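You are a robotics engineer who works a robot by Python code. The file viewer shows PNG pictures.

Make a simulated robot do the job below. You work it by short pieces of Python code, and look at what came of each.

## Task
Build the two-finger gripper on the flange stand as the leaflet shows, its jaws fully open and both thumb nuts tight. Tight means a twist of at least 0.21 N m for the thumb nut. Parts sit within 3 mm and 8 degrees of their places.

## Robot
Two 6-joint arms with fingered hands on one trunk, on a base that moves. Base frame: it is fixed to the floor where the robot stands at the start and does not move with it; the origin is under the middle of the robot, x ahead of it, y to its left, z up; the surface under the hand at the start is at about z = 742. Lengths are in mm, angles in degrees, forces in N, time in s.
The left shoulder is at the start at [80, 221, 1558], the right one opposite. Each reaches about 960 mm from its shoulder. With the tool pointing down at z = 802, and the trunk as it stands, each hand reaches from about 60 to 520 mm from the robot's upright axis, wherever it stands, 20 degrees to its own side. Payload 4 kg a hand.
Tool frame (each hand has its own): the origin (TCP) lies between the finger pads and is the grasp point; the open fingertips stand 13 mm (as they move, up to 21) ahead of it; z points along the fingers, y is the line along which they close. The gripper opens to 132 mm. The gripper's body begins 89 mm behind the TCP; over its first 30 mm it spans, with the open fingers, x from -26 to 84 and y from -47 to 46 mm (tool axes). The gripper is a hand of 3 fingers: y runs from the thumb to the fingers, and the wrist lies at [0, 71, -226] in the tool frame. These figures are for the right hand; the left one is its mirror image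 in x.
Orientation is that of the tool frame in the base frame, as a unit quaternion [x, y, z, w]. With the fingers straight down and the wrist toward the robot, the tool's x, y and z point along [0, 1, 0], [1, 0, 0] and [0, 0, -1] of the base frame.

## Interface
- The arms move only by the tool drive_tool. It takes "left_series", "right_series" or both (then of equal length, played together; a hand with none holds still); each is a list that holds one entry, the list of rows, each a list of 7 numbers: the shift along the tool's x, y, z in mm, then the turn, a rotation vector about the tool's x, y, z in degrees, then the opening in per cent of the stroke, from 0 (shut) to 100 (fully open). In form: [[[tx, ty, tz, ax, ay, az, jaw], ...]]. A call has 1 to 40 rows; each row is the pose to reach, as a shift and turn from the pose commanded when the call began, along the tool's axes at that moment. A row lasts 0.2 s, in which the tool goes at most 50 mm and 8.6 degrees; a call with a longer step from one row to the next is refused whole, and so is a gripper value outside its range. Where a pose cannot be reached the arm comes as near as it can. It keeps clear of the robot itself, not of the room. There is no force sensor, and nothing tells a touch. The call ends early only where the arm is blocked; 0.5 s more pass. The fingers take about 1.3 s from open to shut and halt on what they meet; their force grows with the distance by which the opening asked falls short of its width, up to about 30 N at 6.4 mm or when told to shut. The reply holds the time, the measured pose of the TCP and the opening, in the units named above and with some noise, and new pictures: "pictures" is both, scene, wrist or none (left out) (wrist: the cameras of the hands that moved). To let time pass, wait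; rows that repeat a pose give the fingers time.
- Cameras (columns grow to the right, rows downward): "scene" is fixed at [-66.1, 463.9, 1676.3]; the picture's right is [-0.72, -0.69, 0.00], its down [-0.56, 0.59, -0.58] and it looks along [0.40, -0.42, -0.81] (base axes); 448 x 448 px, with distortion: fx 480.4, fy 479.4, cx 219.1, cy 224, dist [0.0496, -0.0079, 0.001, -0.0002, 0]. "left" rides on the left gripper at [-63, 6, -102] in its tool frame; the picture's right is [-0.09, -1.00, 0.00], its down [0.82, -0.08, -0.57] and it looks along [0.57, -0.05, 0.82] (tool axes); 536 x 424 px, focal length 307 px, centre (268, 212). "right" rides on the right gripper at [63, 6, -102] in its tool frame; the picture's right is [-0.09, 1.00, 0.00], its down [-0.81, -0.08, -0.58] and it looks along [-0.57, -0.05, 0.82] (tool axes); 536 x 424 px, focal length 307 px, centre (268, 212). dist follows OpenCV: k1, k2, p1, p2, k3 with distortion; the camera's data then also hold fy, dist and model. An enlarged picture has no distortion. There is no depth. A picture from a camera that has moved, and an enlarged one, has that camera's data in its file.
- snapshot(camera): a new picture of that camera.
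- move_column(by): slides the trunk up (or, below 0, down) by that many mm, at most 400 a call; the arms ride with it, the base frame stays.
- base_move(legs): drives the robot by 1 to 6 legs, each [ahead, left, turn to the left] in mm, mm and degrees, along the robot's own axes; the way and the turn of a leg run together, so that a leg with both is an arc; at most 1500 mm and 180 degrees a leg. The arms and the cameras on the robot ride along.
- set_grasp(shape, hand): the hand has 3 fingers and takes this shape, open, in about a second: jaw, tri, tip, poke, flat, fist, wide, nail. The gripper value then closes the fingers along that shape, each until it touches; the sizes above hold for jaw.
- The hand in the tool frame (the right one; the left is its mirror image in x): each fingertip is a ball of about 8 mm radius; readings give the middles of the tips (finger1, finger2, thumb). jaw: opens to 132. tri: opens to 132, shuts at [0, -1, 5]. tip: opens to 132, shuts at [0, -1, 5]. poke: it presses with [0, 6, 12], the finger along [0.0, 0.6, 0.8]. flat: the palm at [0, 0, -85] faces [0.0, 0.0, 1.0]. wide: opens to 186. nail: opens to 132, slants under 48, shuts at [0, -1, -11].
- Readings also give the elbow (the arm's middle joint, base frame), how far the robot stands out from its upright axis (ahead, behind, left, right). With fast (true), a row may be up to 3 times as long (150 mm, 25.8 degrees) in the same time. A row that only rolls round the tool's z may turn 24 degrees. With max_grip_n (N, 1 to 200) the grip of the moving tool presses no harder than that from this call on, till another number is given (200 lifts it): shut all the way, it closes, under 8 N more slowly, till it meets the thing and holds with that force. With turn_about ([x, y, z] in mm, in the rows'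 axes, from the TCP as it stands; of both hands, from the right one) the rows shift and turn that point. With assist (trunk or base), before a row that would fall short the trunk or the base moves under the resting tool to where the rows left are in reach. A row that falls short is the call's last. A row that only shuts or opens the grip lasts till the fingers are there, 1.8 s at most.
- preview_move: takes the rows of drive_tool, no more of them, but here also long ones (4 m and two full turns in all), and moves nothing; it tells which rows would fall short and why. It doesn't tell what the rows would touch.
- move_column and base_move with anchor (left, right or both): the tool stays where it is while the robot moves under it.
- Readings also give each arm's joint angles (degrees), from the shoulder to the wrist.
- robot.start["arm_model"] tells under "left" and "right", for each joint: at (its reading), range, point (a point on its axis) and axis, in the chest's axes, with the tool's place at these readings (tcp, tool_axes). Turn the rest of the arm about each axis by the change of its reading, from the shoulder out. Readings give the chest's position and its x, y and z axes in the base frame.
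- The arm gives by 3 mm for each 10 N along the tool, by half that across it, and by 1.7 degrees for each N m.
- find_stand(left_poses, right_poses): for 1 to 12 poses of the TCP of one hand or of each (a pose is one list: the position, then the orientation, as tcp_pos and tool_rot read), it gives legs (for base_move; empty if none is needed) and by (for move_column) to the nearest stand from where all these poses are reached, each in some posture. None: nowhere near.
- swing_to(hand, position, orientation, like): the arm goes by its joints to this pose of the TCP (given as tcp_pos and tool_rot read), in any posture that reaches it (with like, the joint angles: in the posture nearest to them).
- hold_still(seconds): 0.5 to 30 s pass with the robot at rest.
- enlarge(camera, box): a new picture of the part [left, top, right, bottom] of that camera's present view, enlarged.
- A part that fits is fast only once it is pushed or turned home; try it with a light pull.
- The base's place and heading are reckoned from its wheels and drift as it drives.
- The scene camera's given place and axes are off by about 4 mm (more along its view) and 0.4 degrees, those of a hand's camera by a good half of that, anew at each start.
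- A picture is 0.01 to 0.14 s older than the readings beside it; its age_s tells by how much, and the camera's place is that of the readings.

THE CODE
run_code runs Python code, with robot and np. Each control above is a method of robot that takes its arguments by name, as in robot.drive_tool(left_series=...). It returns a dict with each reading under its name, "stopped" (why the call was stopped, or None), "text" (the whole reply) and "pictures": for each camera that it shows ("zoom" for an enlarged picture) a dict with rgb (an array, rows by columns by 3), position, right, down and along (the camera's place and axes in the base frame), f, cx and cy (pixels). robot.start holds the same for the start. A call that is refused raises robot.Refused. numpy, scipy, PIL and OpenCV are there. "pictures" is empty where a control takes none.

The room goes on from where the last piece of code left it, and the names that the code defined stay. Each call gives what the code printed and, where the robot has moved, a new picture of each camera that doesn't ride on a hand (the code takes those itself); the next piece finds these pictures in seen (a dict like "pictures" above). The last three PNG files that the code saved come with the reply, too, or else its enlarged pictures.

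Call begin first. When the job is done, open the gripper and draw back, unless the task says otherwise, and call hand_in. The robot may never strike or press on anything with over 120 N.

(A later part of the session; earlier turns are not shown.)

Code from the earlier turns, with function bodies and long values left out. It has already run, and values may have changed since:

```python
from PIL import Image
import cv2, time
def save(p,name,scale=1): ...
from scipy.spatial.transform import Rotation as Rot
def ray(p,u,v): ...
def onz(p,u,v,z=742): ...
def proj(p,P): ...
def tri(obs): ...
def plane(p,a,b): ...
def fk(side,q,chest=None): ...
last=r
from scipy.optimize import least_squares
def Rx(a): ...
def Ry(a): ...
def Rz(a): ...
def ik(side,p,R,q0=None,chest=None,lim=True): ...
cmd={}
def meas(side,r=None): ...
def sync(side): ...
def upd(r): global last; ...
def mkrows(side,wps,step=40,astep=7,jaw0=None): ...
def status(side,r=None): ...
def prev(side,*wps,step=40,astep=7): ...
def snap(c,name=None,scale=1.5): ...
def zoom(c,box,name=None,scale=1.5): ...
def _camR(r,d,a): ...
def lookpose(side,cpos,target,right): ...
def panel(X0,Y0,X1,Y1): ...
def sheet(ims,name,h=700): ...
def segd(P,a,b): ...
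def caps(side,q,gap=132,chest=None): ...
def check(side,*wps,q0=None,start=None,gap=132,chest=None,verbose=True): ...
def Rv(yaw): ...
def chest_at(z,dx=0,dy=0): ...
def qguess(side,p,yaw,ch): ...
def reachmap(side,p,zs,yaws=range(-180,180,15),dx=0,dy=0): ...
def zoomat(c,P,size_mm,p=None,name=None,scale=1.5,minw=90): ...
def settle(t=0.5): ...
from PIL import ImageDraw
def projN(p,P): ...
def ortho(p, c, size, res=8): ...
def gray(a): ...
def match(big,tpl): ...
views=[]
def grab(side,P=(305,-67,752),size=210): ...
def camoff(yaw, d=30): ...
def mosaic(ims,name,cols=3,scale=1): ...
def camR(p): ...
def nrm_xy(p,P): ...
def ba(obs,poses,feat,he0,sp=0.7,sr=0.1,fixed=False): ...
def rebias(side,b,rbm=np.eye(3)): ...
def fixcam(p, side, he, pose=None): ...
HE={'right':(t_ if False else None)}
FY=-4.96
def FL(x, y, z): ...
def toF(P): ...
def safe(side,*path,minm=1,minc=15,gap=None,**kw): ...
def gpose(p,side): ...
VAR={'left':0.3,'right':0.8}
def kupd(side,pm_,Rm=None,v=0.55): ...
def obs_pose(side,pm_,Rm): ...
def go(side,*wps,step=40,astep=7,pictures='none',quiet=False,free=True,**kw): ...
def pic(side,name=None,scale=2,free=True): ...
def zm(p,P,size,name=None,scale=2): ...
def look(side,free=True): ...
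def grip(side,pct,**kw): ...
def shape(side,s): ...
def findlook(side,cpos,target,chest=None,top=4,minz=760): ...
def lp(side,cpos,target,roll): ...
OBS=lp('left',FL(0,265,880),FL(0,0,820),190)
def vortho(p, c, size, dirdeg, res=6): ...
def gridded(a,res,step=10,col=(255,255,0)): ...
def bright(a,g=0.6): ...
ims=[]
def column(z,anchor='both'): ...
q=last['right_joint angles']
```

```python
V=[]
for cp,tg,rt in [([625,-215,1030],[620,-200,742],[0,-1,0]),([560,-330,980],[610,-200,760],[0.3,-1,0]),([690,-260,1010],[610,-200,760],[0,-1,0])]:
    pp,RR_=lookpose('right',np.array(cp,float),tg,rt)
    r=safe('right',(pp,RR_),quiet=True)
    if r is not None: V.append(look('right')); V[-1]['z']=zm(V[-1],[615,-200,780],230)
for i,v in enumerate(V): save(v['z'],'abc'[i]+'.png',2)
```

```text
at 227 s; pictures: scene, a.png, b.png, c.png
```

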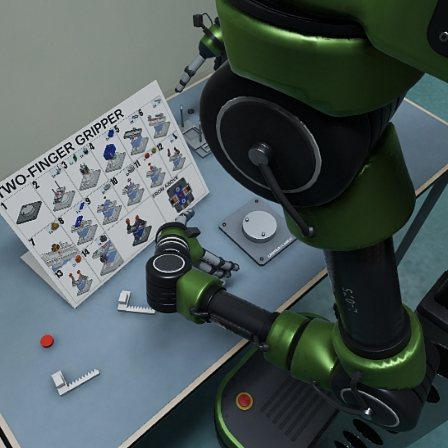

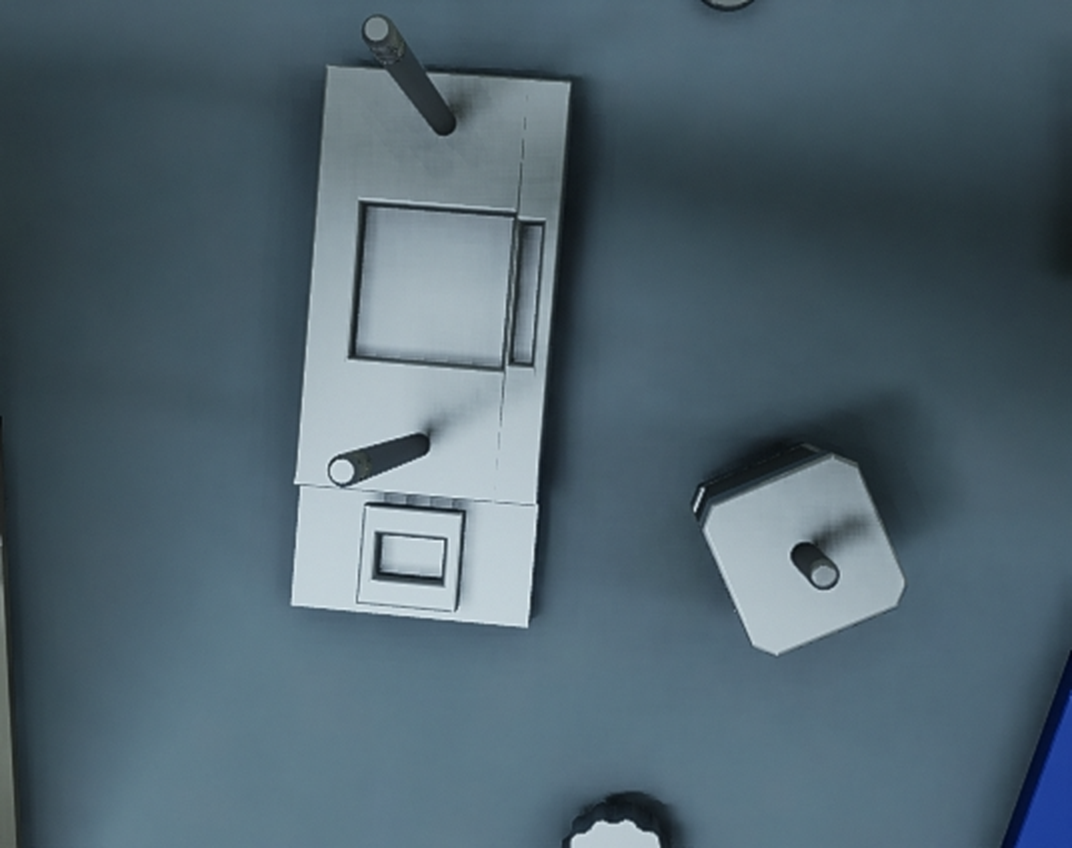

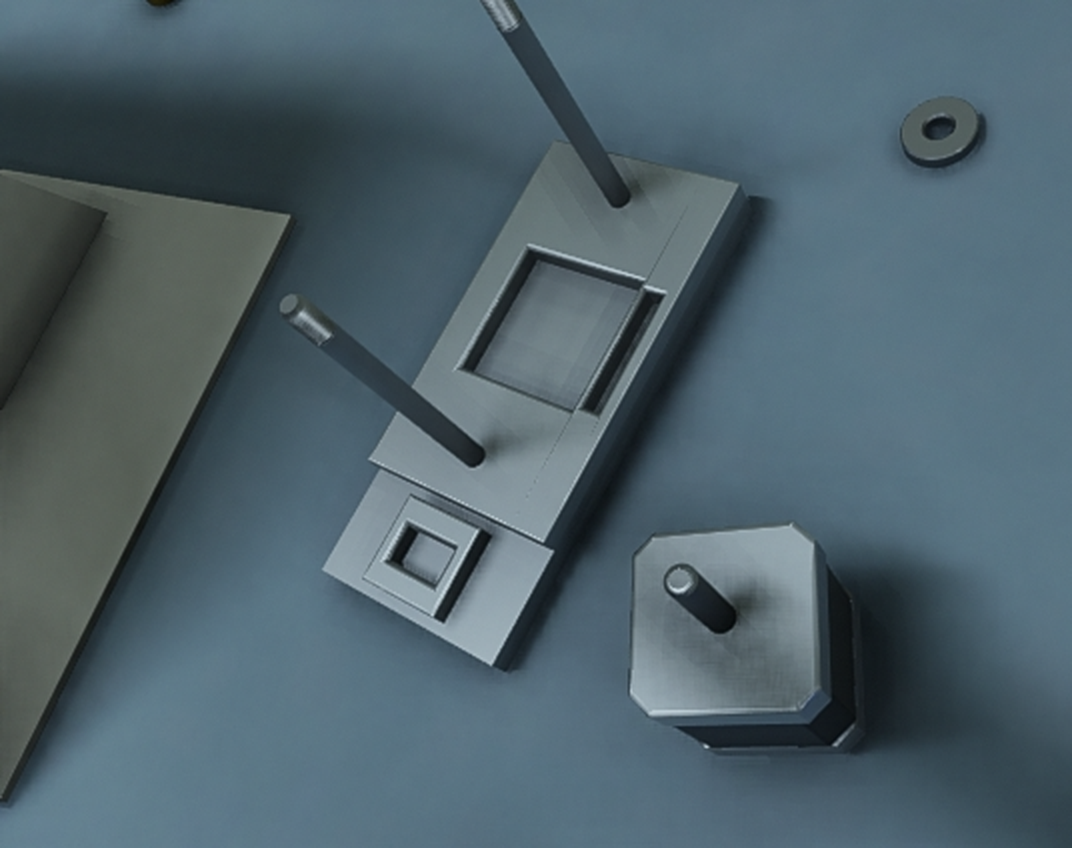

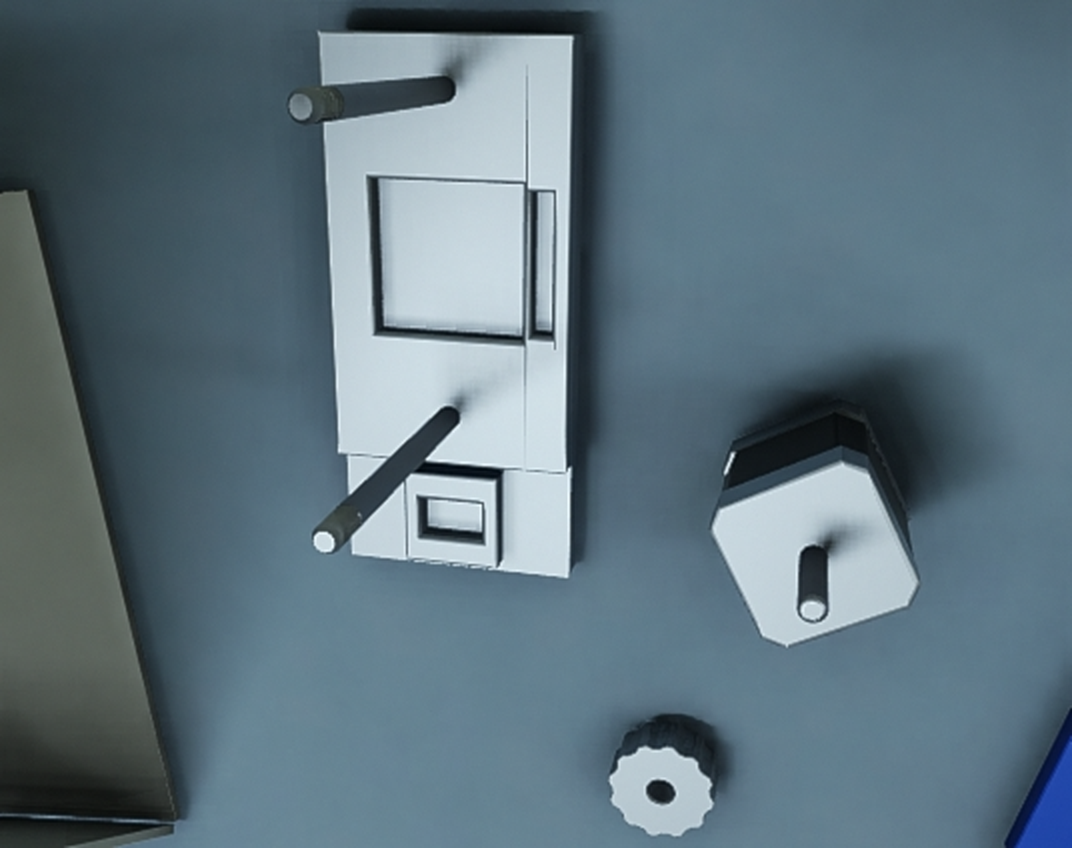

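```python
def T3(name,*o,s=2):
    X,e=tri([(p,u/s,v/s) for p,u,v in o]); print(name,X,e); return X
a,b,c=[v['z'] for v in V]
P={}
P['c1']=T3('top far left',(a,327,66),(b,555,141),(c,318,32))
P['c2']=T3('top far right',(a,571,82),(b,739,183),(c,574,35))
P['c3']=T3('top near left',(a,295,484),(b,369,459),(c,338,452))
P['c4']=T3('top near right',(a,537,503),(b,543,542),(c,566,472))
P['c5']=T3('shelf left',(a,291,605),(b,322,570),(c,352,554))
P['c6']=T3('shelf right',(a,528,628),(b,495,666),(c,569,578))
P['st1']=T3('stud far',(a,376,28),(c,301,105))
P['st2']=T3('stud near',(a,342,472),(b,289,305),(c,324,541))
P['pk1']=T3('pocket fl',(a,358,199),(b,528,244),(c,367,175))
P['pk2']=T3('pocket nl',(a,347,359),(b,455,369),(c,374,335))
P['sl1']=T3('slot fr',(a,546,220),(b,667,293),(c,556,190))
P['sl2']=T3('slot nr',(a,535,367),(b,597,417),(c,555,343))
P['so1']=T3('socket nl',(a,357,603),(b,363,578),(c,408,559))
P['so2']=T3('socket fr',(a,463,511),(b,484,530),(c,497,478))
P['sh']=T3('shaft top',(a,823,574),(b,679,578),(c,813,608))
P['m1']=T3('motor top',(a,777,655),(b,630,692),(c,787,646))
P['m2']=T3('motor top',(a,905,585),(b,801,710),(c,919,585))
P['m3']=T3('motor top',(a,832,454),(b,791,524),(c,841,461))
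P['m4']=T3('motor top',(a,702,526),(b,633,556),(c,711,527))
print('motor foot',onz(b,838/2,752/2,742), 'plate foot',onz(b,750/2,197/2,742))
```

```text
top far left [ 699.27 -149.54  754.59] [1.16, 0.97, 0.78]
top far right [ 694.33 -207.53  755.4 ] [1.2, 0.67, 0.98]
top near left [ 600.05 -141.19  755.04] [0.94, 0.65, 0.71]
top near right [ 595.32 -199.04  755.05] [0.86, 0.23, 0.86]
shelf left [ 569.73 -138.42  749.02] [1.02, 0.62, 0.86]
shelf right [ 564.71 -196.6   748.6 ] [1.15, 1.06, 0.83]
stud far [ 685.11 -176.63  828.29] [0.83, 0.83]
stud near [ 609.03 -170.95  830.02] [0.88, 0.56, 0.72]
pocket fl [ 667.58 -157.17  755.23] [1.32, 0.88, 1.04]
pocket nl [ 629.68 -154.05  755.18] [1.02, 0.38, 1.07]
slot fr [ 662.16 -201.5   755.18] [1.08, 0.75, 0.83]
slot nr [ 627.42 -198.81  756.01] [0.98, 0.35, 0.93]
socket nl [ 571.52 -156.21  754.99] [1.1, 0.65, 0.95]
socket fr [ 593.25 -181.38  753.42] [0.99, 0.64, 0.86]
shaft top [ 588.27 -257.11  808.67] [1.02, 0.43, 0.92]
motor top [ 569.52 -250.72  791.51] [1.2, 0.94, 1.97]
motor top [ 580.18 -277.73  781.73] [1.32, 2.12, 1.46]
motor top [ 608.99 -262.73  784.54] [0.84, 0.27, 0.77]
motor top [ 593.88 -236.01  784.12] [0.93, 0.19, 0.99]
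motor foot [ 577.46 -275.34  742.  ] plate foot [ 699.7  -204.93  742.  ]
at 227 s; pictures: none, as the robot has not moved
```

```python
from scipy.ndimage import map_coordinates, gaussian_filter
def poly(pts,z=None,closed=True):
    pts=[np.array(list(p)+([z] if z is not None else []),float) for p in pts]
    return [(pts[i],pts[(i+1)%len(pts)]) for i in range(len(pts) if closed else len(pts)-1)]
def rect(x0,x1,y0,y1,z): return poly([(x0,y0),(x1,y0),(x1,y1),(x0,y1)],z)
def circ(x,y,r,z,n=20): return poly([(x+r*np.cos(t),y+r*np.sin(t)) for t in np.arange(n)*2*np.pi/n],z)
def pose(x,y,z,yaw=0,tx=0,ty=0): return (np.array([x,y,z],float),Rot.from_rotvec(np.radians([tx,ty,0])).as_matrix()@Rz(yaw))
def pstr(T):
    R=T[1]; yaw=np.degrees(np.arctan2(R[1,0],R[0,0])); return f"{T[0]} yaw {yaw:.2f} tilt(x,y) {np.degrees(-R[1,2]):.2f},{np.degrees(R[0,2]):.2f}"
def overlay(p,items,name=None,scale=2,g=1,rot=0):
    a=p['rgb'] if g==1 else bright(p['rgb'],g)
    im=Image.fromarray(a).resize((int(a.shape[1]*scale),int(a.shape[0]*scale)),Image.LANCZOS); d=ImageDraw.Draw(im,'RGBA')
    cols=[(255,0,0,170),(0,255,0,170),(255,255,0,170),(0,200,255,170),(255,0,255,170)]
    for k,(segs,T) in enumerate(items):
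        for s0,s1 in segs:
            A=T[0]+T[1]@s0;B=T[0]+T[1]@s1
            if min((A-p['position'])@p['along'],(B-p['position'])@p['along'])<5: continue
            d.line([tuple(proj(p,A)*scale-.5),tuple(proj(p,B)*scale-.5)],fill=cols[k%5],width=1)
    if rot: im=im.rotate(rot)
    if name: im.save(name)
    return np.array(im)
def fitedges(pics,segsl,T0,dof='xyzw',rng=(2.5,1.5,0.8,0.6),sp=1.5,prior=(5,5),thr=2.0,verbose=True):
    # dof: x y z shifts, u v w turns about base x y z ; segsl: one list of segments, or one per picture
    if not isinstance(segsl[0],list): segsl=[segsl]*len(pics)
    di=['xyzuvw'.index(c) for c in dof]; x=np.zeros(6)
    def TT(x): return T0[0]+x[:3],Rot.from_rotvec(np.radians(x[3:])).as_matrix()@T0[1]
    G=[[gaussian_filter(p['rgb'][...,k].astype(float)**0.7*5.3,0.8) for k in range(3)] for p in pics]
    SS=[]
    for segs in segsl:
        Pm=[];Dm=[]
        for s0,s1 in segs:
            L=np.linalg.norm(s1-s0); n=max(1,int(L/sp))
            for t in (np.arange(n)+.5)/n: Pm.append(s0+(s1-s0)*t);Dm.append((s1-s0)/L)
        SS.append((np.array(Pm),np.array(Dm)))
    for rg in rng:
        T=TT(x); M=[]
        for p,g,(Pm,Dm) in zip(pics,G,SS):
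            W=T[0]+Pm@T[1].T; uv=np.stack(projN(p,W),1); d=np.stack(projN(p,W+0.1*Dm@T[1].T),1)-uv; d/=np.linalg.norm(d,axis=1,keepdims=True)+1e-9
            n=np.stack([-d[:,1],d[:,0]],1); ppm=p['f']/((W-p['position'])@p['along']); H,Wd=g[0].shape
            m=int(max(4,rg*ppm.mean()*2)); s=np.arange(-m-1,m+2)*.5; gr=0
            for ch in g:
                acc=0
                for o in(-1.5,0,1.5):
                    X=uv[:,None,:]+s[None,:,None]*n[:,None,:]+o*d[:,None,:]; acc=acc+map_coordinates(ch,[X[...,1]-.5,X[...,0]-.5],order=1,mode='nearest')/3
                gr=gr+(acc[:,2:]-acc[:,:-2])**2/3
            gr=np.sqrt(gr); ss=s[1:-1]; j=np.argmax(gr*np.exp(-.5*(ss/(m*.5*1.0))**2),1); ii=np.arange(len(j))
            jj=np.clip(j,1,len(ss)-2); a_,b_,c_=gr[ii,jj-1],gr[ii,jj],gr[ii,jj+1]; off=np.clip(.5*(a_-c_)/(a_-2*b_+c_-1e-9),-1,1)*.5
            ok=(b_>thr)&(j==jj)&(uv[:,0]>3)&(uv[:,0]<Wd-3)&(uv[:,1]>3)&(uv[:,1]<H-3)
            M.append((p,Pm[ok],(uv+(ss[jj]+off)[:,None]*n)[ok],n[ok],ppm[ok],len(ok)))
        def f(y):
            xx=x.copy();xx[di]=y;T=TT(xx)
            return np.concatenate([((np.stack(projN(p,T[0]+Pm@T[1].T),1)-tg)*n).sum(1)/ppm for p,Pm,tg,n,ppm,_ in M]+[(xx/([prior[0]]*3+[prior[1]]*3))[di]*0.2])
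        s=least_squares(f,x[di],loss='cauchy',f_scale=max(0.15,rg/5)); x[di]=s.x
    if verbose:
        k=0;o=[]
        for m in M: rr=s.fun[k:k+len(m[1])];k+=len(rr); o.append('%d%%'%(100*(abs(rr)<.3).sum()/m[5]))
        print('fit',pstr(TT(x)),'inliers',o)
    return TT(x)
M_base=rect(-50,50,-29,29,14)+poly([(-50,29),(-80,29),(-80,-29),(-50,-29)],8,False)+circ(38,0,1.9,88,10)+circ(-38,0,1.9,88,10)
for v in V:
    T=fitedges([v['z']],M_base,pose(647.2,-174.3,741.5,-4.8),'xyw')
Tb=fitedges([v['z'] for v in V],M_base,pose(647.2,-174.3,741.5,-4.8),'xyzw')
Tb0=fitedges([V[0]['z']],M_base,Tb,'xyzw')
overlay(V[0]['z'],[(M_base,Tb0)],'a.png')
mosaic([gridded(vortho(V[1]['z'],[647.2,-174.3,785],150,-4.8,6),6)],'b.png')
```

```text
fit [ 646.77 -173.31  741.5 ] yaw -4.79 tilt(x,y) -0.00,0.00 inliers ['86%']
fit [ 647.46 -175.04  741.5 ] yaw -4.90 tilt(x,y) -0.00,0.00 inliers ['86%']
fit [ 646.59 -175.13  741.5 ] yaw -4.80 tilt(x,y) -0.00,0.00 inliers ['76%']
fit [ 646.67 -175.07  741.61] yaw -4.86 tilt(x,y) -0.00,0.00 inliers ['29%', '62%', '66%']
fit [ 646.78 -173.28  741.14] yaw -4.77 tilt(x,y) -0.00,0.00 inliers ['83%']
at 227 s; pictures: a.png, b.png
```

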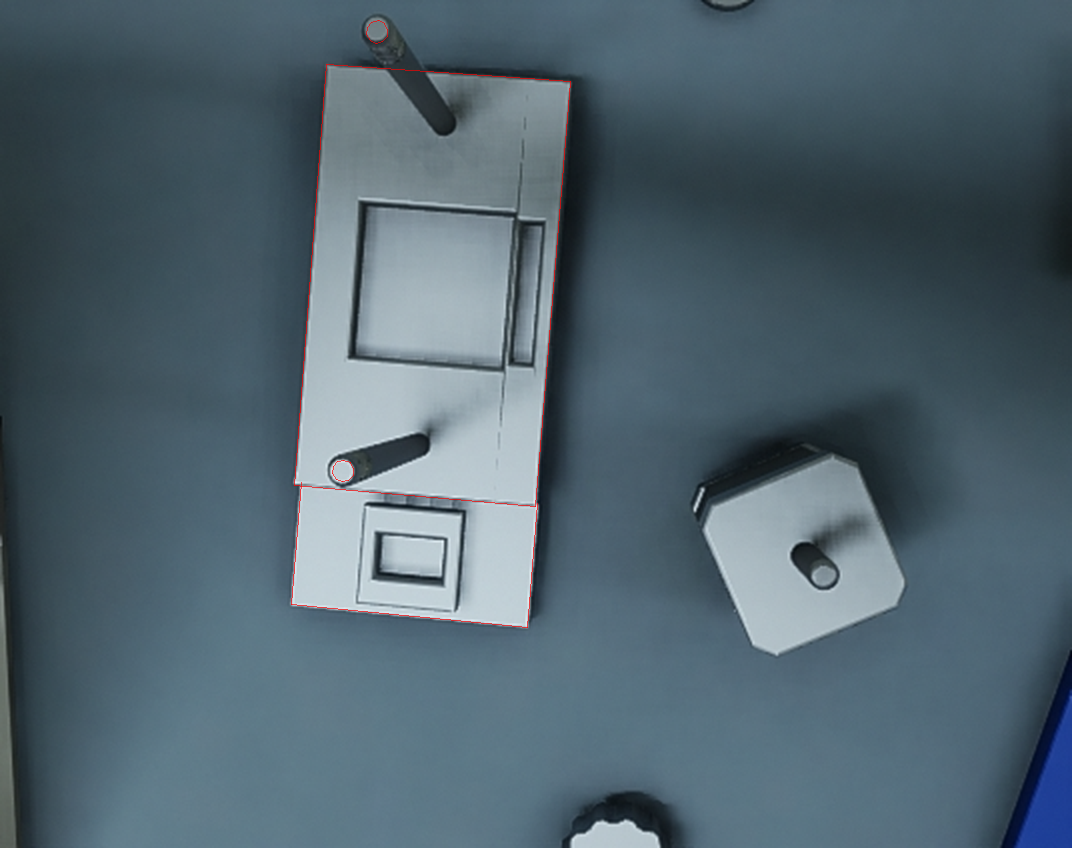

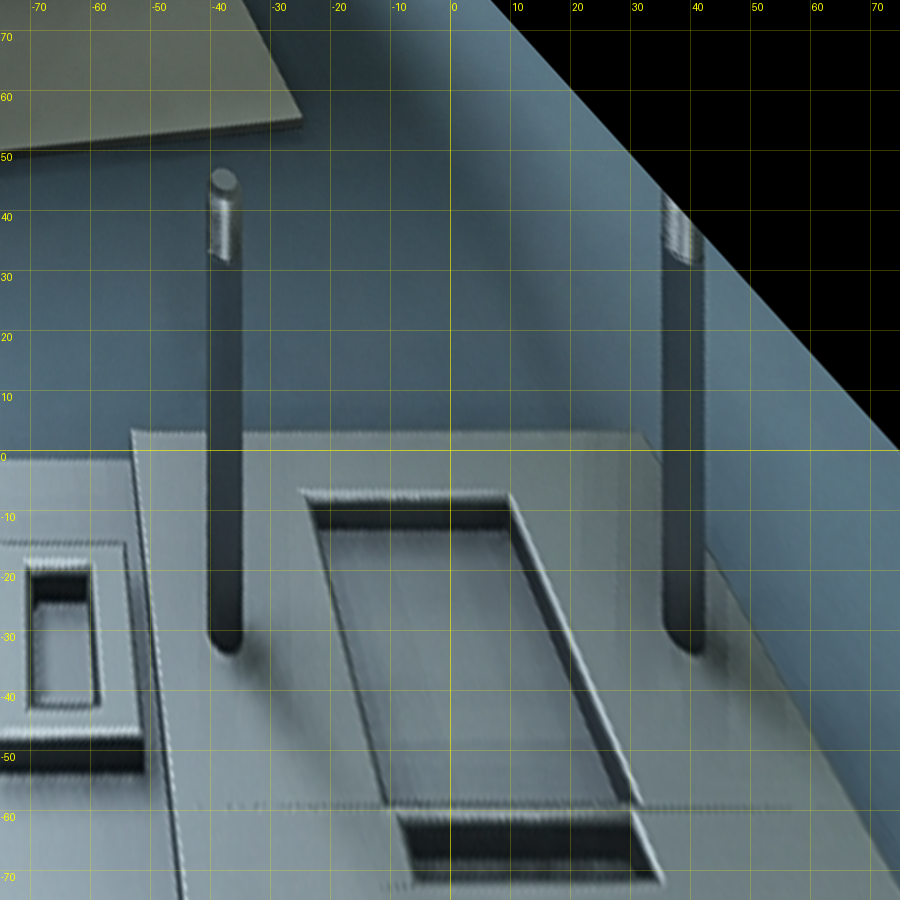

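```python
def portho(p,T,c,size,res=8):
    # top view in the part frame T around c (part coordinates): up = part +x, right = part -y
    n=int(size*res); g=(np.arange(n)+.5-n/2)/res
    P=np.stack([c[0]-g[:,None]+0*g[None,:],c[1]-g[None,:]+0*g[:,None],np.full((n,n),c[2],float)],-1)@T[1].T+T[0]
    u,v=projN(p,P)
    return cv2.remap(np.ascontiguousarray(p['rgb']),(u-.5).astype(np.float32),(v-.5).astype(np.float32),cv2.INTER_CUBIC)
Tm=pose(588.6,-257.2,741.5,21)
mosaic([gridded(portho(V[0]['z'],Tb0,(0,0,14),64,10),10,5),gridded(portho(V[0]['z'],Tb0,(-65,0,12),64,10),10,5),gridded(portho(V[0]['z'],Tm,(0,0,43),64,10),10,5),gridded(portho(V[1]['z'],Tm,(0,0,43),64,10),10,5)],'a.png',2)
```

```text
at 227 s; pictures: a.png
```

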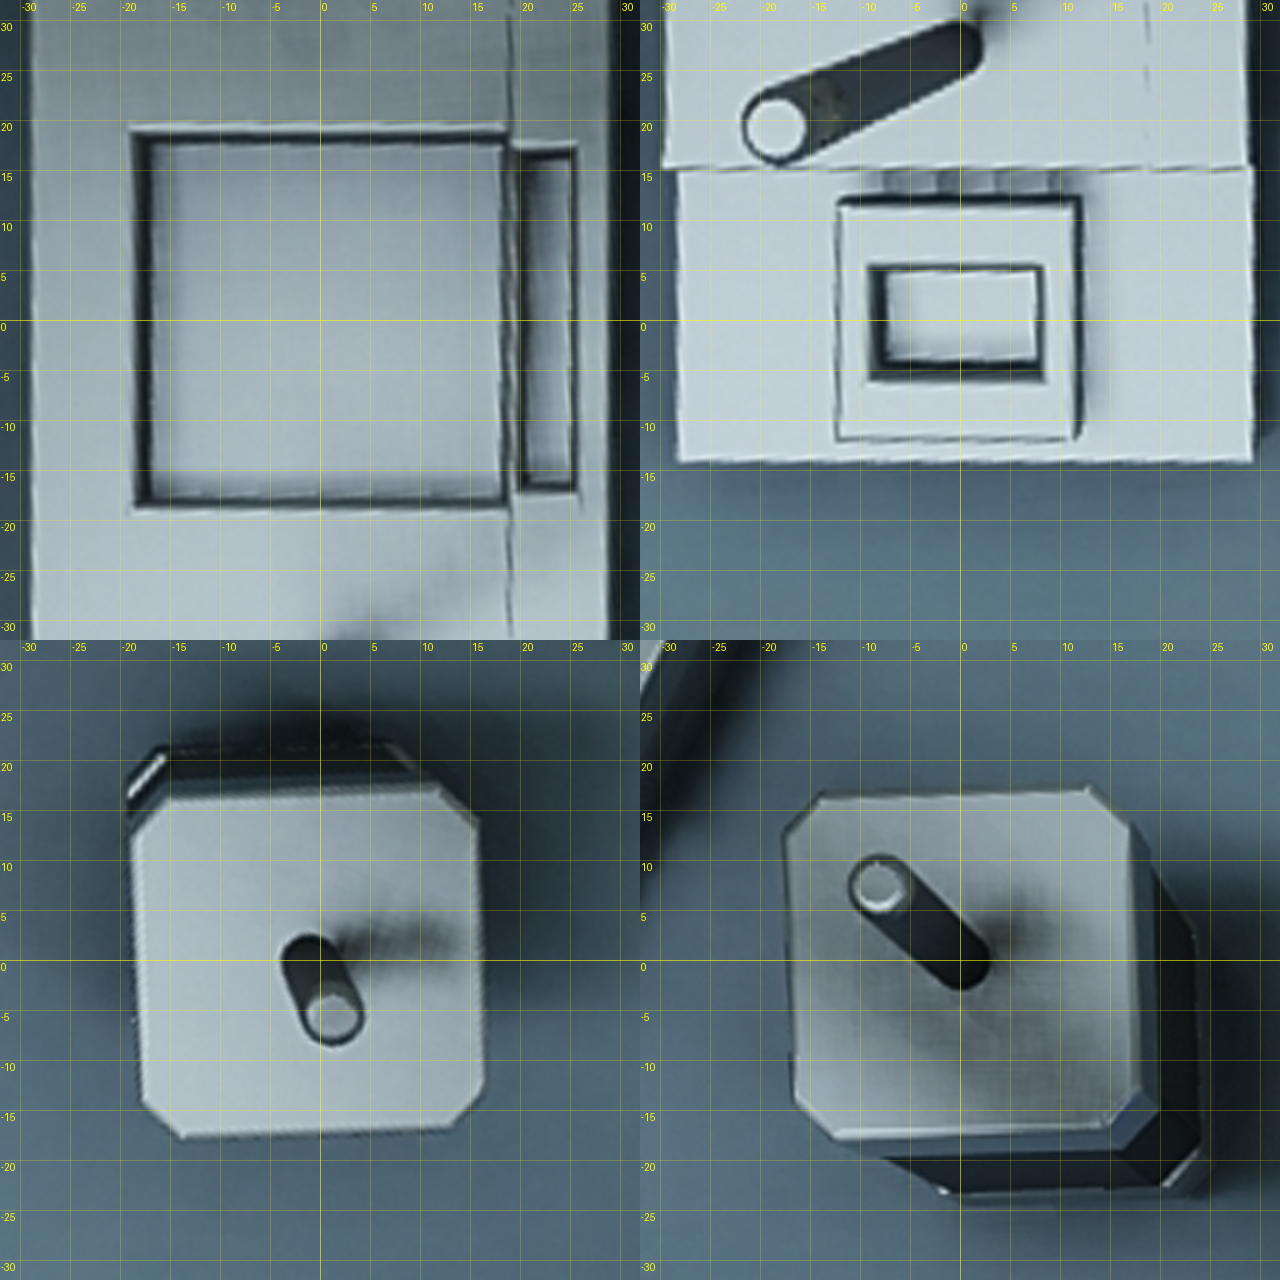

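```python
def W(T,v): return T[0]+T[1]@np.array(v,float)
Tb=pose(646.9,-174.5,741.5,-4.8)
g=W(Tb,(-7,0,0))
r=safe('right',([620,-230,900],Rv(-105)))
r=column(1395)
r=safe('right',([g[0],g[1],880],Rv(-94.8),62))
Pp=look('right'); 
T=fitedges([Pp],M_base,Tb,'xyzw'); overlay(Pp,[(M_base,T)],'a.png')
```

```text
t=228.7 right p=[ 618.9 -231.7  898.4] dev=[-1.1 -1.7 -1.6] rdev=[-0.01 -0.11  0.07] gap=130.9 q=[8, 23, 0, 76, 40, -93, 101] cz=1440.0
column [2.1, -0.5, 1395.9] None []
t=230.6 left p=[326.3  84.8 849.3] dev=[ 1.16 -0.38  1.32] rdev=[-0.1  -0.14  0.02] gap=132.0 q=[11, -32, 0, 118, 64, -57, 146] cz=1395.9
t=230.6 right p=[ 619.7 -229.5  898.6] dev=[-0.3  0.5 -1.4] rdev=[ 0.1  -0.13  0.18] gap=130.9 q=[8, 24, 0, 82, 40, -98, 105] cz=1395.9
t=231.7 right p=[ 639.7 -175.1  882.2] dev=[-0.22 -1.19  2.2 ] rdev=[ 0.    0.   -0.01] gap=75.9 q=[2, 28, 0, 72, 40, -96, 99] cz=1395.9
fit [ 646.74 -174.23  741.01] yaw -4.90 tilt(x,y) -0.00,0.00 inliers ['68%']
at 232 s; pictures: scene, a.png
```

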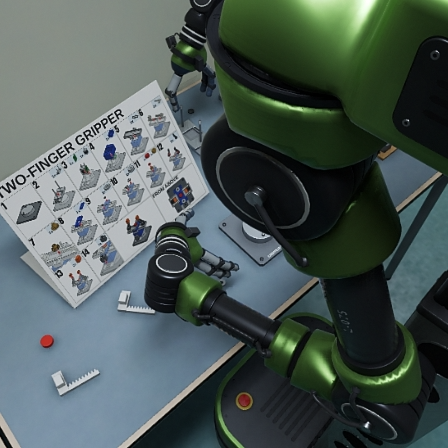

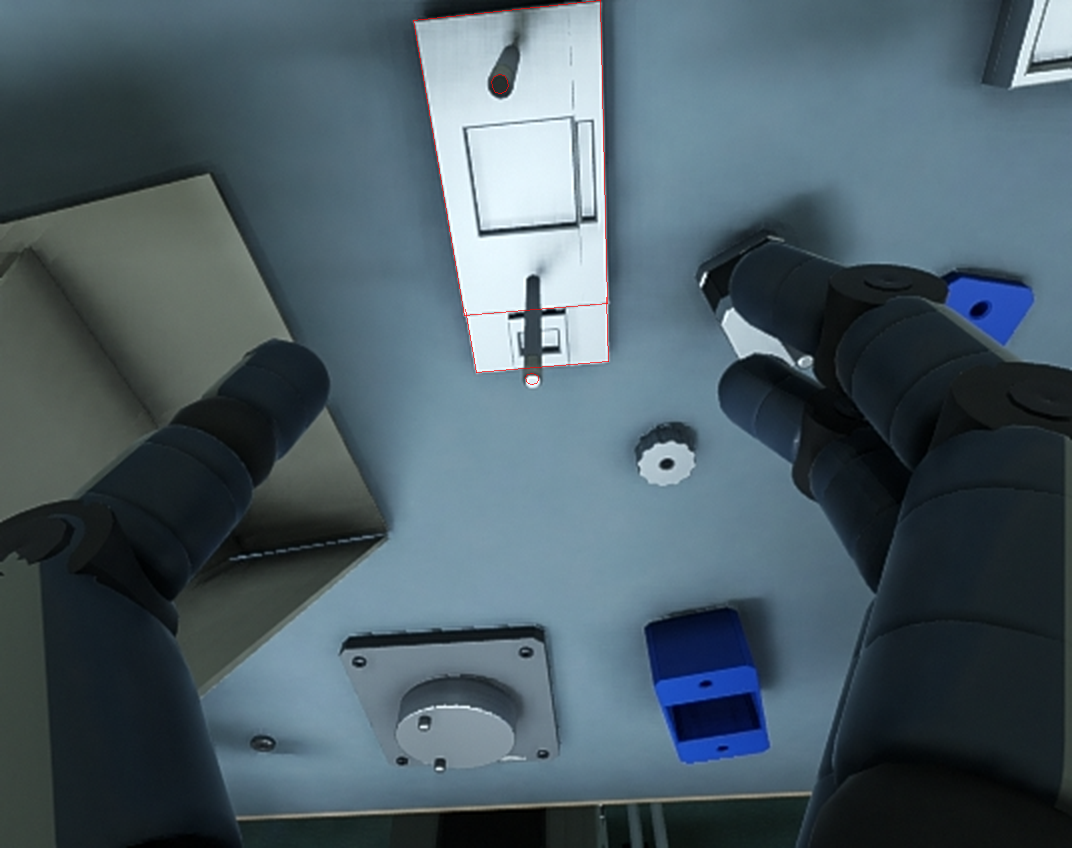

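```python
Tb=T
g=W(Tb,(-7,0,0))
r=go('right',([g[0],g[1],775],Rv(-94.8),58),step=25)
Pp=look('right')
M_base2=rect(-50,50,-29,29,14)+poly([(-50,29),(-80,29),(-80,-29),(-50,-29)],8,False)+circ(-38,0,1.9,88,10)
T=fitedges([Pp],M_base2,Tb,'xyzw'); overlay(Pp,[(M_base,T)],'a.png')
def inv(T): return (-T[1].T@T[0],T[1].T)
def mul(A,B): return (A[0]+A[1]@B[0],A[1]@B[1])
print('tcp in part',mul(inv(T),Pp['tool'])[0],last['right_fingertips'])
```

```text
t=233.8 right p=[ 638.6 -171.6  773.2] dev=[-1.16  2.03 -1.8 ] rdev=[ 0.    0.   -0.01] gap=76.5 q=[2, 30, 0, 51, 40, -82, 86] cz=1395.9
fit [ 647.6  -174.85  741.72] yaw -4.94 tilt(x,y) -0.00,0.00 inliers ['59%']
tcp in part [-8.46  1.56 31.76] [[11.4, 45.5, 4.9], [-12.3, 45.8, 5.3], [-0.2, -46.6, 3.3]]
at 234 s; pictures: scene, a.png
```

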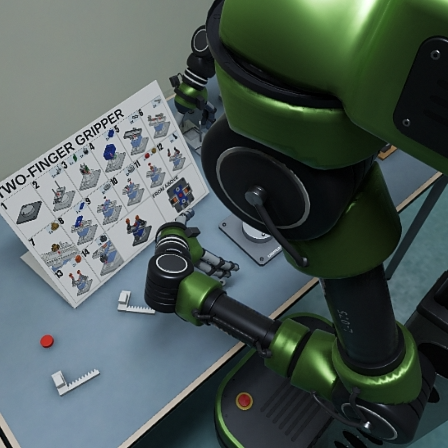

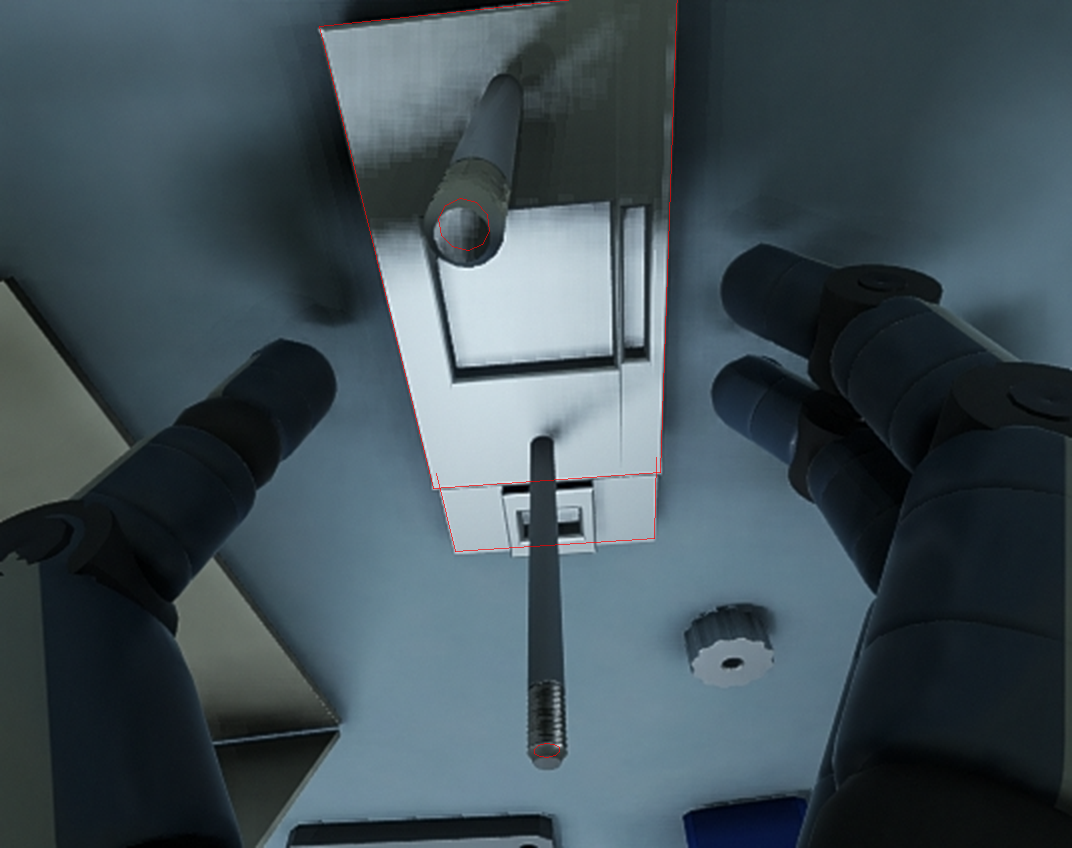

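```python
def rel(side,d,jaw=None,R=None,**kw):
    return go(side,(cmd[side][0]+np.array(d,float),R if R is not None else cmd[side][1],jaw),**kw)
M_base=rect(-50,50,-29,29,14)+poly([(-50,29),(-80,29),(-80,-29),(-50,-29)],8,False)+circ(38,0,1.9,90,10)+circ(-38,0,1.9,90,10)
rel('right',T[1]@[0.5,-1.9,-15.7],step=8)
grip('right',0,max_grip_n=25)
Pp=look('right',free=False); T=fitedges([Pp],M_base,T,'xyzuvw'); print('tcp in part',mul(inv(T),Pp['tool'])[0])
rel('right',[0,0,16],step=8)
Pp=look('right'); T=fitedges([Pp],M_base,(T[0]+[0,0,16],T[1]),'xyzuvw'); print('tcp in part',mul(inv(T),Pp['tool'])[0]); overlay(Pp,[(M_base,T)],'a.png')
print(last['right_finger_gap'],last['right_fingertips'])
```

```text
t=235.2 right p=[ 639.5 -173.8  757.4] dev=[-0.14  0.71 -0.37] rdev=[-0.   -0.02 -0.01] gap=76.5 q=[2, 31, 0, 46, 41, -79, 84] cz=1395.9
 grip 0 gap 52.1 [[12.1, 34.7, 4.3], [-11.6, 34.1, 5.4], [-0.4, -33.7, 2.8]] 
fit [ 647.09 -176.86  742.01] yaw -4.94 tilt(x,y) 0.74,0.49 inliers ['65%']
tcp in part [-7.75  0.37 15.95]
t=239.0 right p=[ 639.1 -176.7  774.4] dev=[-0.5  -2.38  0.73] rdev=[ 0.   0.1 -0. ] gap=52.1 q=[3, 30, 0, 52, 40, -82, 86] cz=1396.8
fit [ 647.76 -176.14  757.86] yaw -4.85 tilt(x,y) 0.68,-0.38 inliers ['58%']
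tcp in part [-7.93  0.29 16.32]
52.1 [[12.1, 34.7, 4.3], [-11.6, 34.1, 5.4], [-0.4, -33.7, 2.8]]
at 239 s; pictures: scene, a.png
```

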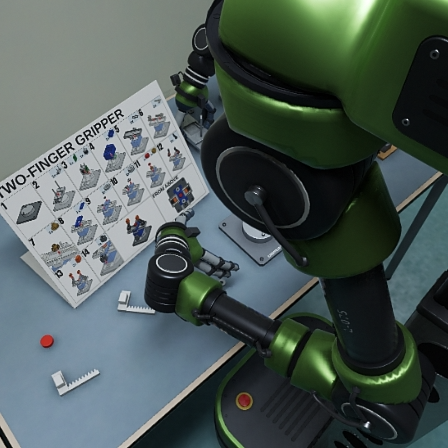

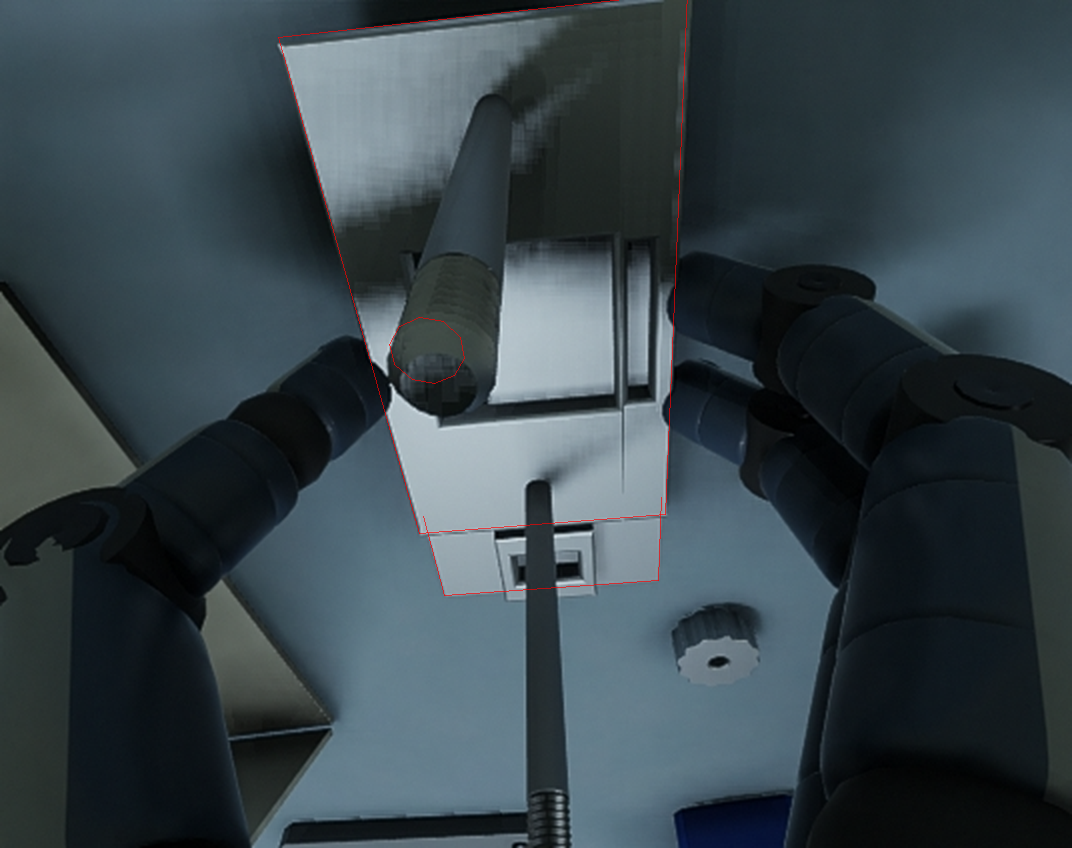

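```python
def fitpts(o,T0,dof='xyzuvw',s=2,prior=(10,10)):
    di=['xyzuvw'.index(c) for c in dof]
    def TT(y):
        x=np.zeros(6);x[di]=y; return T0[0]+x[:3],Rot.from_rotvec(np.radians(x[3:])).as_matrix()@T0[1]
    def f(y):
        T=TT(y); res=[]
        for p,Pm,uv in o:
            Wp=W(T,Pm); res+=list((proj(p,Wp)-np.array(uv)/s)*((Wp-p['position'])@p['along'])/p['f'])
        return np.r_[res,0.2*y/np.array([prior[0]]*3+[prior[1]]*3)[di]]
    r_=least_squares(f,np.zeros(len(di))); T=TT(r_.x); print('pts',pstr(T),'res',np.round(np.linalg.norm(r_.fun[:2*len(o)].reshape(-1,2),axis=1),2)); return T
T=fitpts([(Pp,(50,29,14),(279,45)),(Pp,(-50,29,14),(420,534)),(Pp,(-50,-29,14),(667,515)),(Pp,(-80,29,8),(445,595)),(Pp,(-80,-29,8),(659,580)),(Pp,(38,0,90),(437,385))],T)
T=fitedges([Pp],M_base,T,'xyzuvw',rng=(0.5,0.4)); overlay(Pp,[(M_base,T)],'a.png')
HOLD=mul(inv(Pp['tool']),T); print(HOLD)
r=safe('right',(cmd['right'][0]+[0,0,120],None),([480,-190,910],None),step=30)
r=column(1585)
```

```text
pts [ 647.33 -176.16  758.05] yaw -4.90 tilt(x,y) 0.70,-1.10 res [0.24 0.33 0.31 0.27 0.29 0.06]
fit [ 646.83 -176.16  757.9 ] yaw -4.94 tilt(x,y) 0.78,-1.01 inliers ['65%']
(array([ 7.12,  0.18, 16.23]), array([[ 1.  ,  0.  , -0.02],
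       [ 0.  , -1.  ,  0.02],
       [-0.02, -0.02, -1.  ]]))
t=242.0 right p=[ 477.9 -191.8  910.8] dev=[-2.1 -1.8  0.8] rdev=[-0.   -0.05  0.  ] gap=52.1 q=[6, 4, 0, 111, 43, -110, 106] cz=1396.5
column [1.9, -1.0, 1581.9] None []
t=245.7 left p=[324.8  84.6 848.2] dev=[-1.37 -0.24 -0.96] rdev=[ 0.06 -0.14  0.03] gap=132.0 q=[11, -20, 0, 77, 86, -49, 111] cz=1581.8
t=245.7 right p=[ 477.8 -189.9  910.6] dev=[-2.2  0.1  0.6] rdev=[0.   0.06 0.  ] gap=52.1 q=[6, 3, 0, 81, 40, -86, 86] cz=1581.8
at 246 s; pictures: scene, a.png
```

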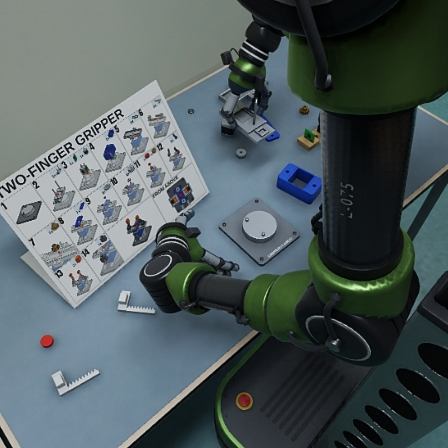

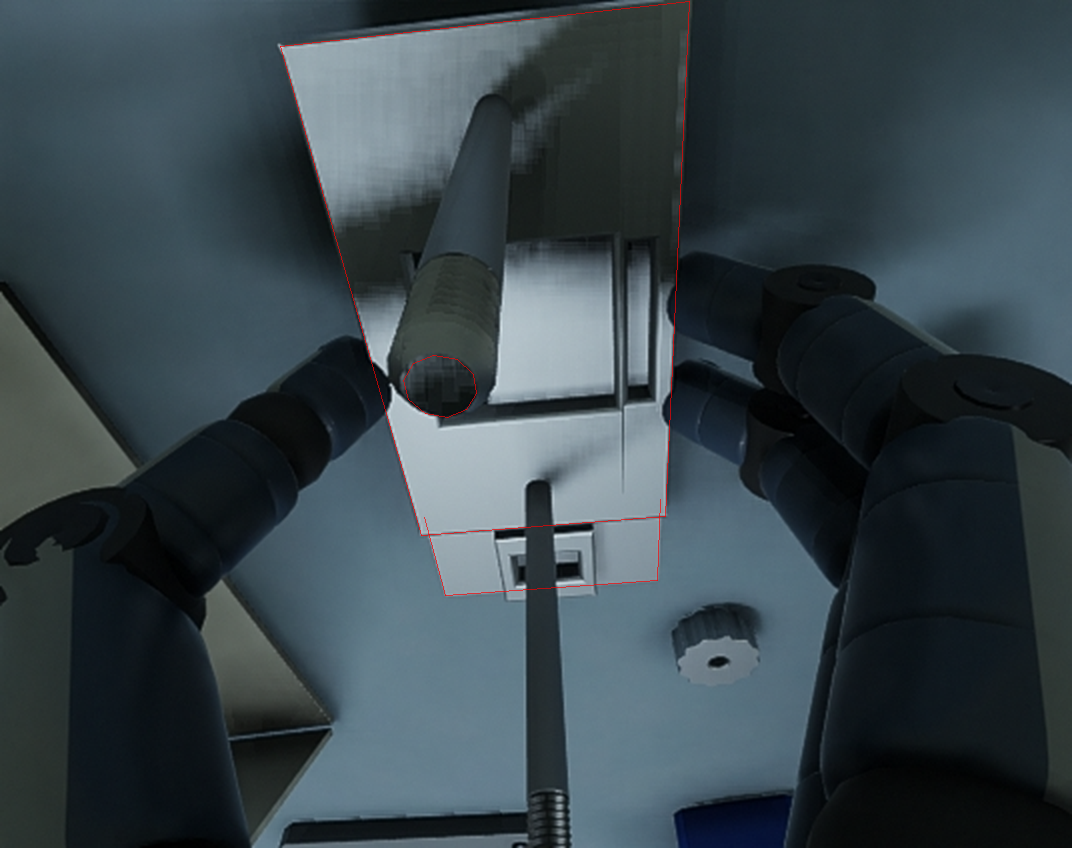

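```python
def toolfor(Tpart,hold): return mul(Tpart,inv(hold))
def FT(x,y,z,yaw=0): return (FL(x,y,z),Rz(FY+yaw))
r=safe('right',([400,-130,940],None),toolfor(FT(0,0,945),HOLD),step=30)
Pl=look('left'); Pr=look('right')
T=fitedges([Pr],M_base,mul(Pr['tool'],HOLD),'xyzuvw',rng=(1,0.5,0.4))
z=zm(Pl,W(T,(-15,0,0)),170); overlay(z,[(rect(-80,50,-29,29,0)+circ(27,15,4,0)+circ(-27,15,4,0),T)],'a.png',g=0.5,rot=190)
```

```text
t=248.3 right p=[303.5 -64.8 961.3] dev=[-1.03 -1.21 -0.05] rdev=[ 0.03 -0.16  0.06] gap=52.1 q=[-22, -22, 0, 113, 36, -75, 112] cz=1581.0
fit [311.12 -65.25 944.44] yaw -5.04 tilt(x,y) 0.22,0.12 inliers ['67%']
at 249 s; pictures: scene, a.png
```

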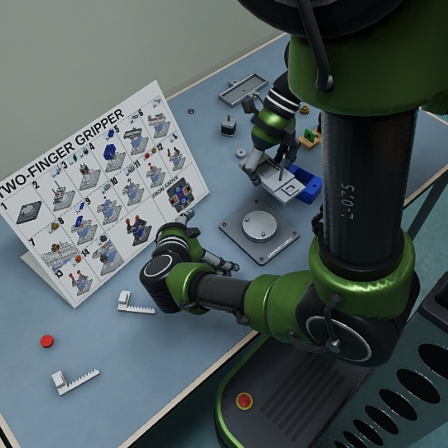

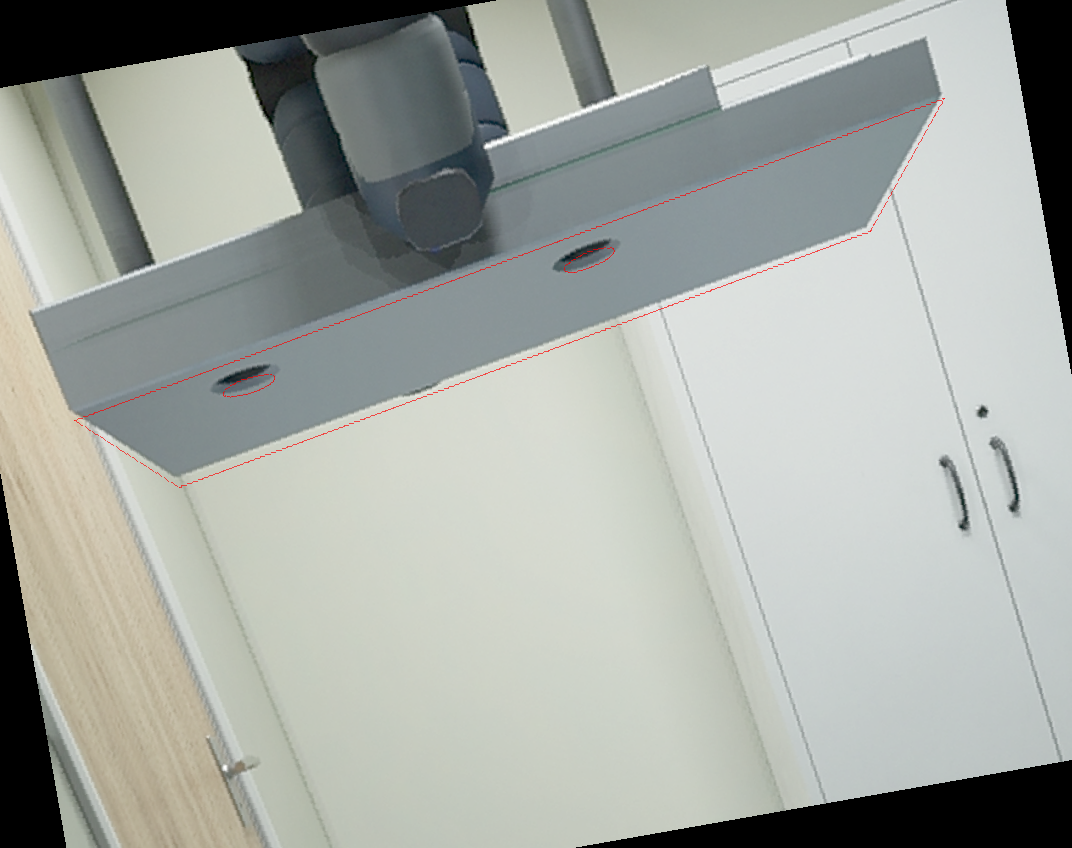

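```python
TF=FT(0,0,0)
v=views[16]; pz=fixcam(v['zoom'],'right',HE['right']); v2=views[15]; pz2=fixcam(v2['zoom'],'right',HE['right'])
mosaic([gridded(portho(pz,TF,(0,0,751.5),160,5),5),gridded(portho(pz2,TF,(0,0,769.5),100,8),8,5)],'b.png')
r=go('right',toolfor(FT(0,0,800),HOLD),toolfor(FT(0,0,783),HOLD),step=25)
Pl=look('left'); Pr=look('right'); zl=zm(Pl,FL(-8,0,775),180)
overlay(zl,[],'a.png',rot=170); save(Pr,'c.png',2)
```

```text
t=251.2 right p=[304.8 -65.7 798.3] dev=[ 0.27 -2.11 -1.05] rdev=[ 0.03 -0.16  0.06] gap=52.5 q=[-21, -14, 0, 78, 44, -55, 93] cz=1580.2
at 252 s; pictures: scene, b.png, a.png, c.png
```

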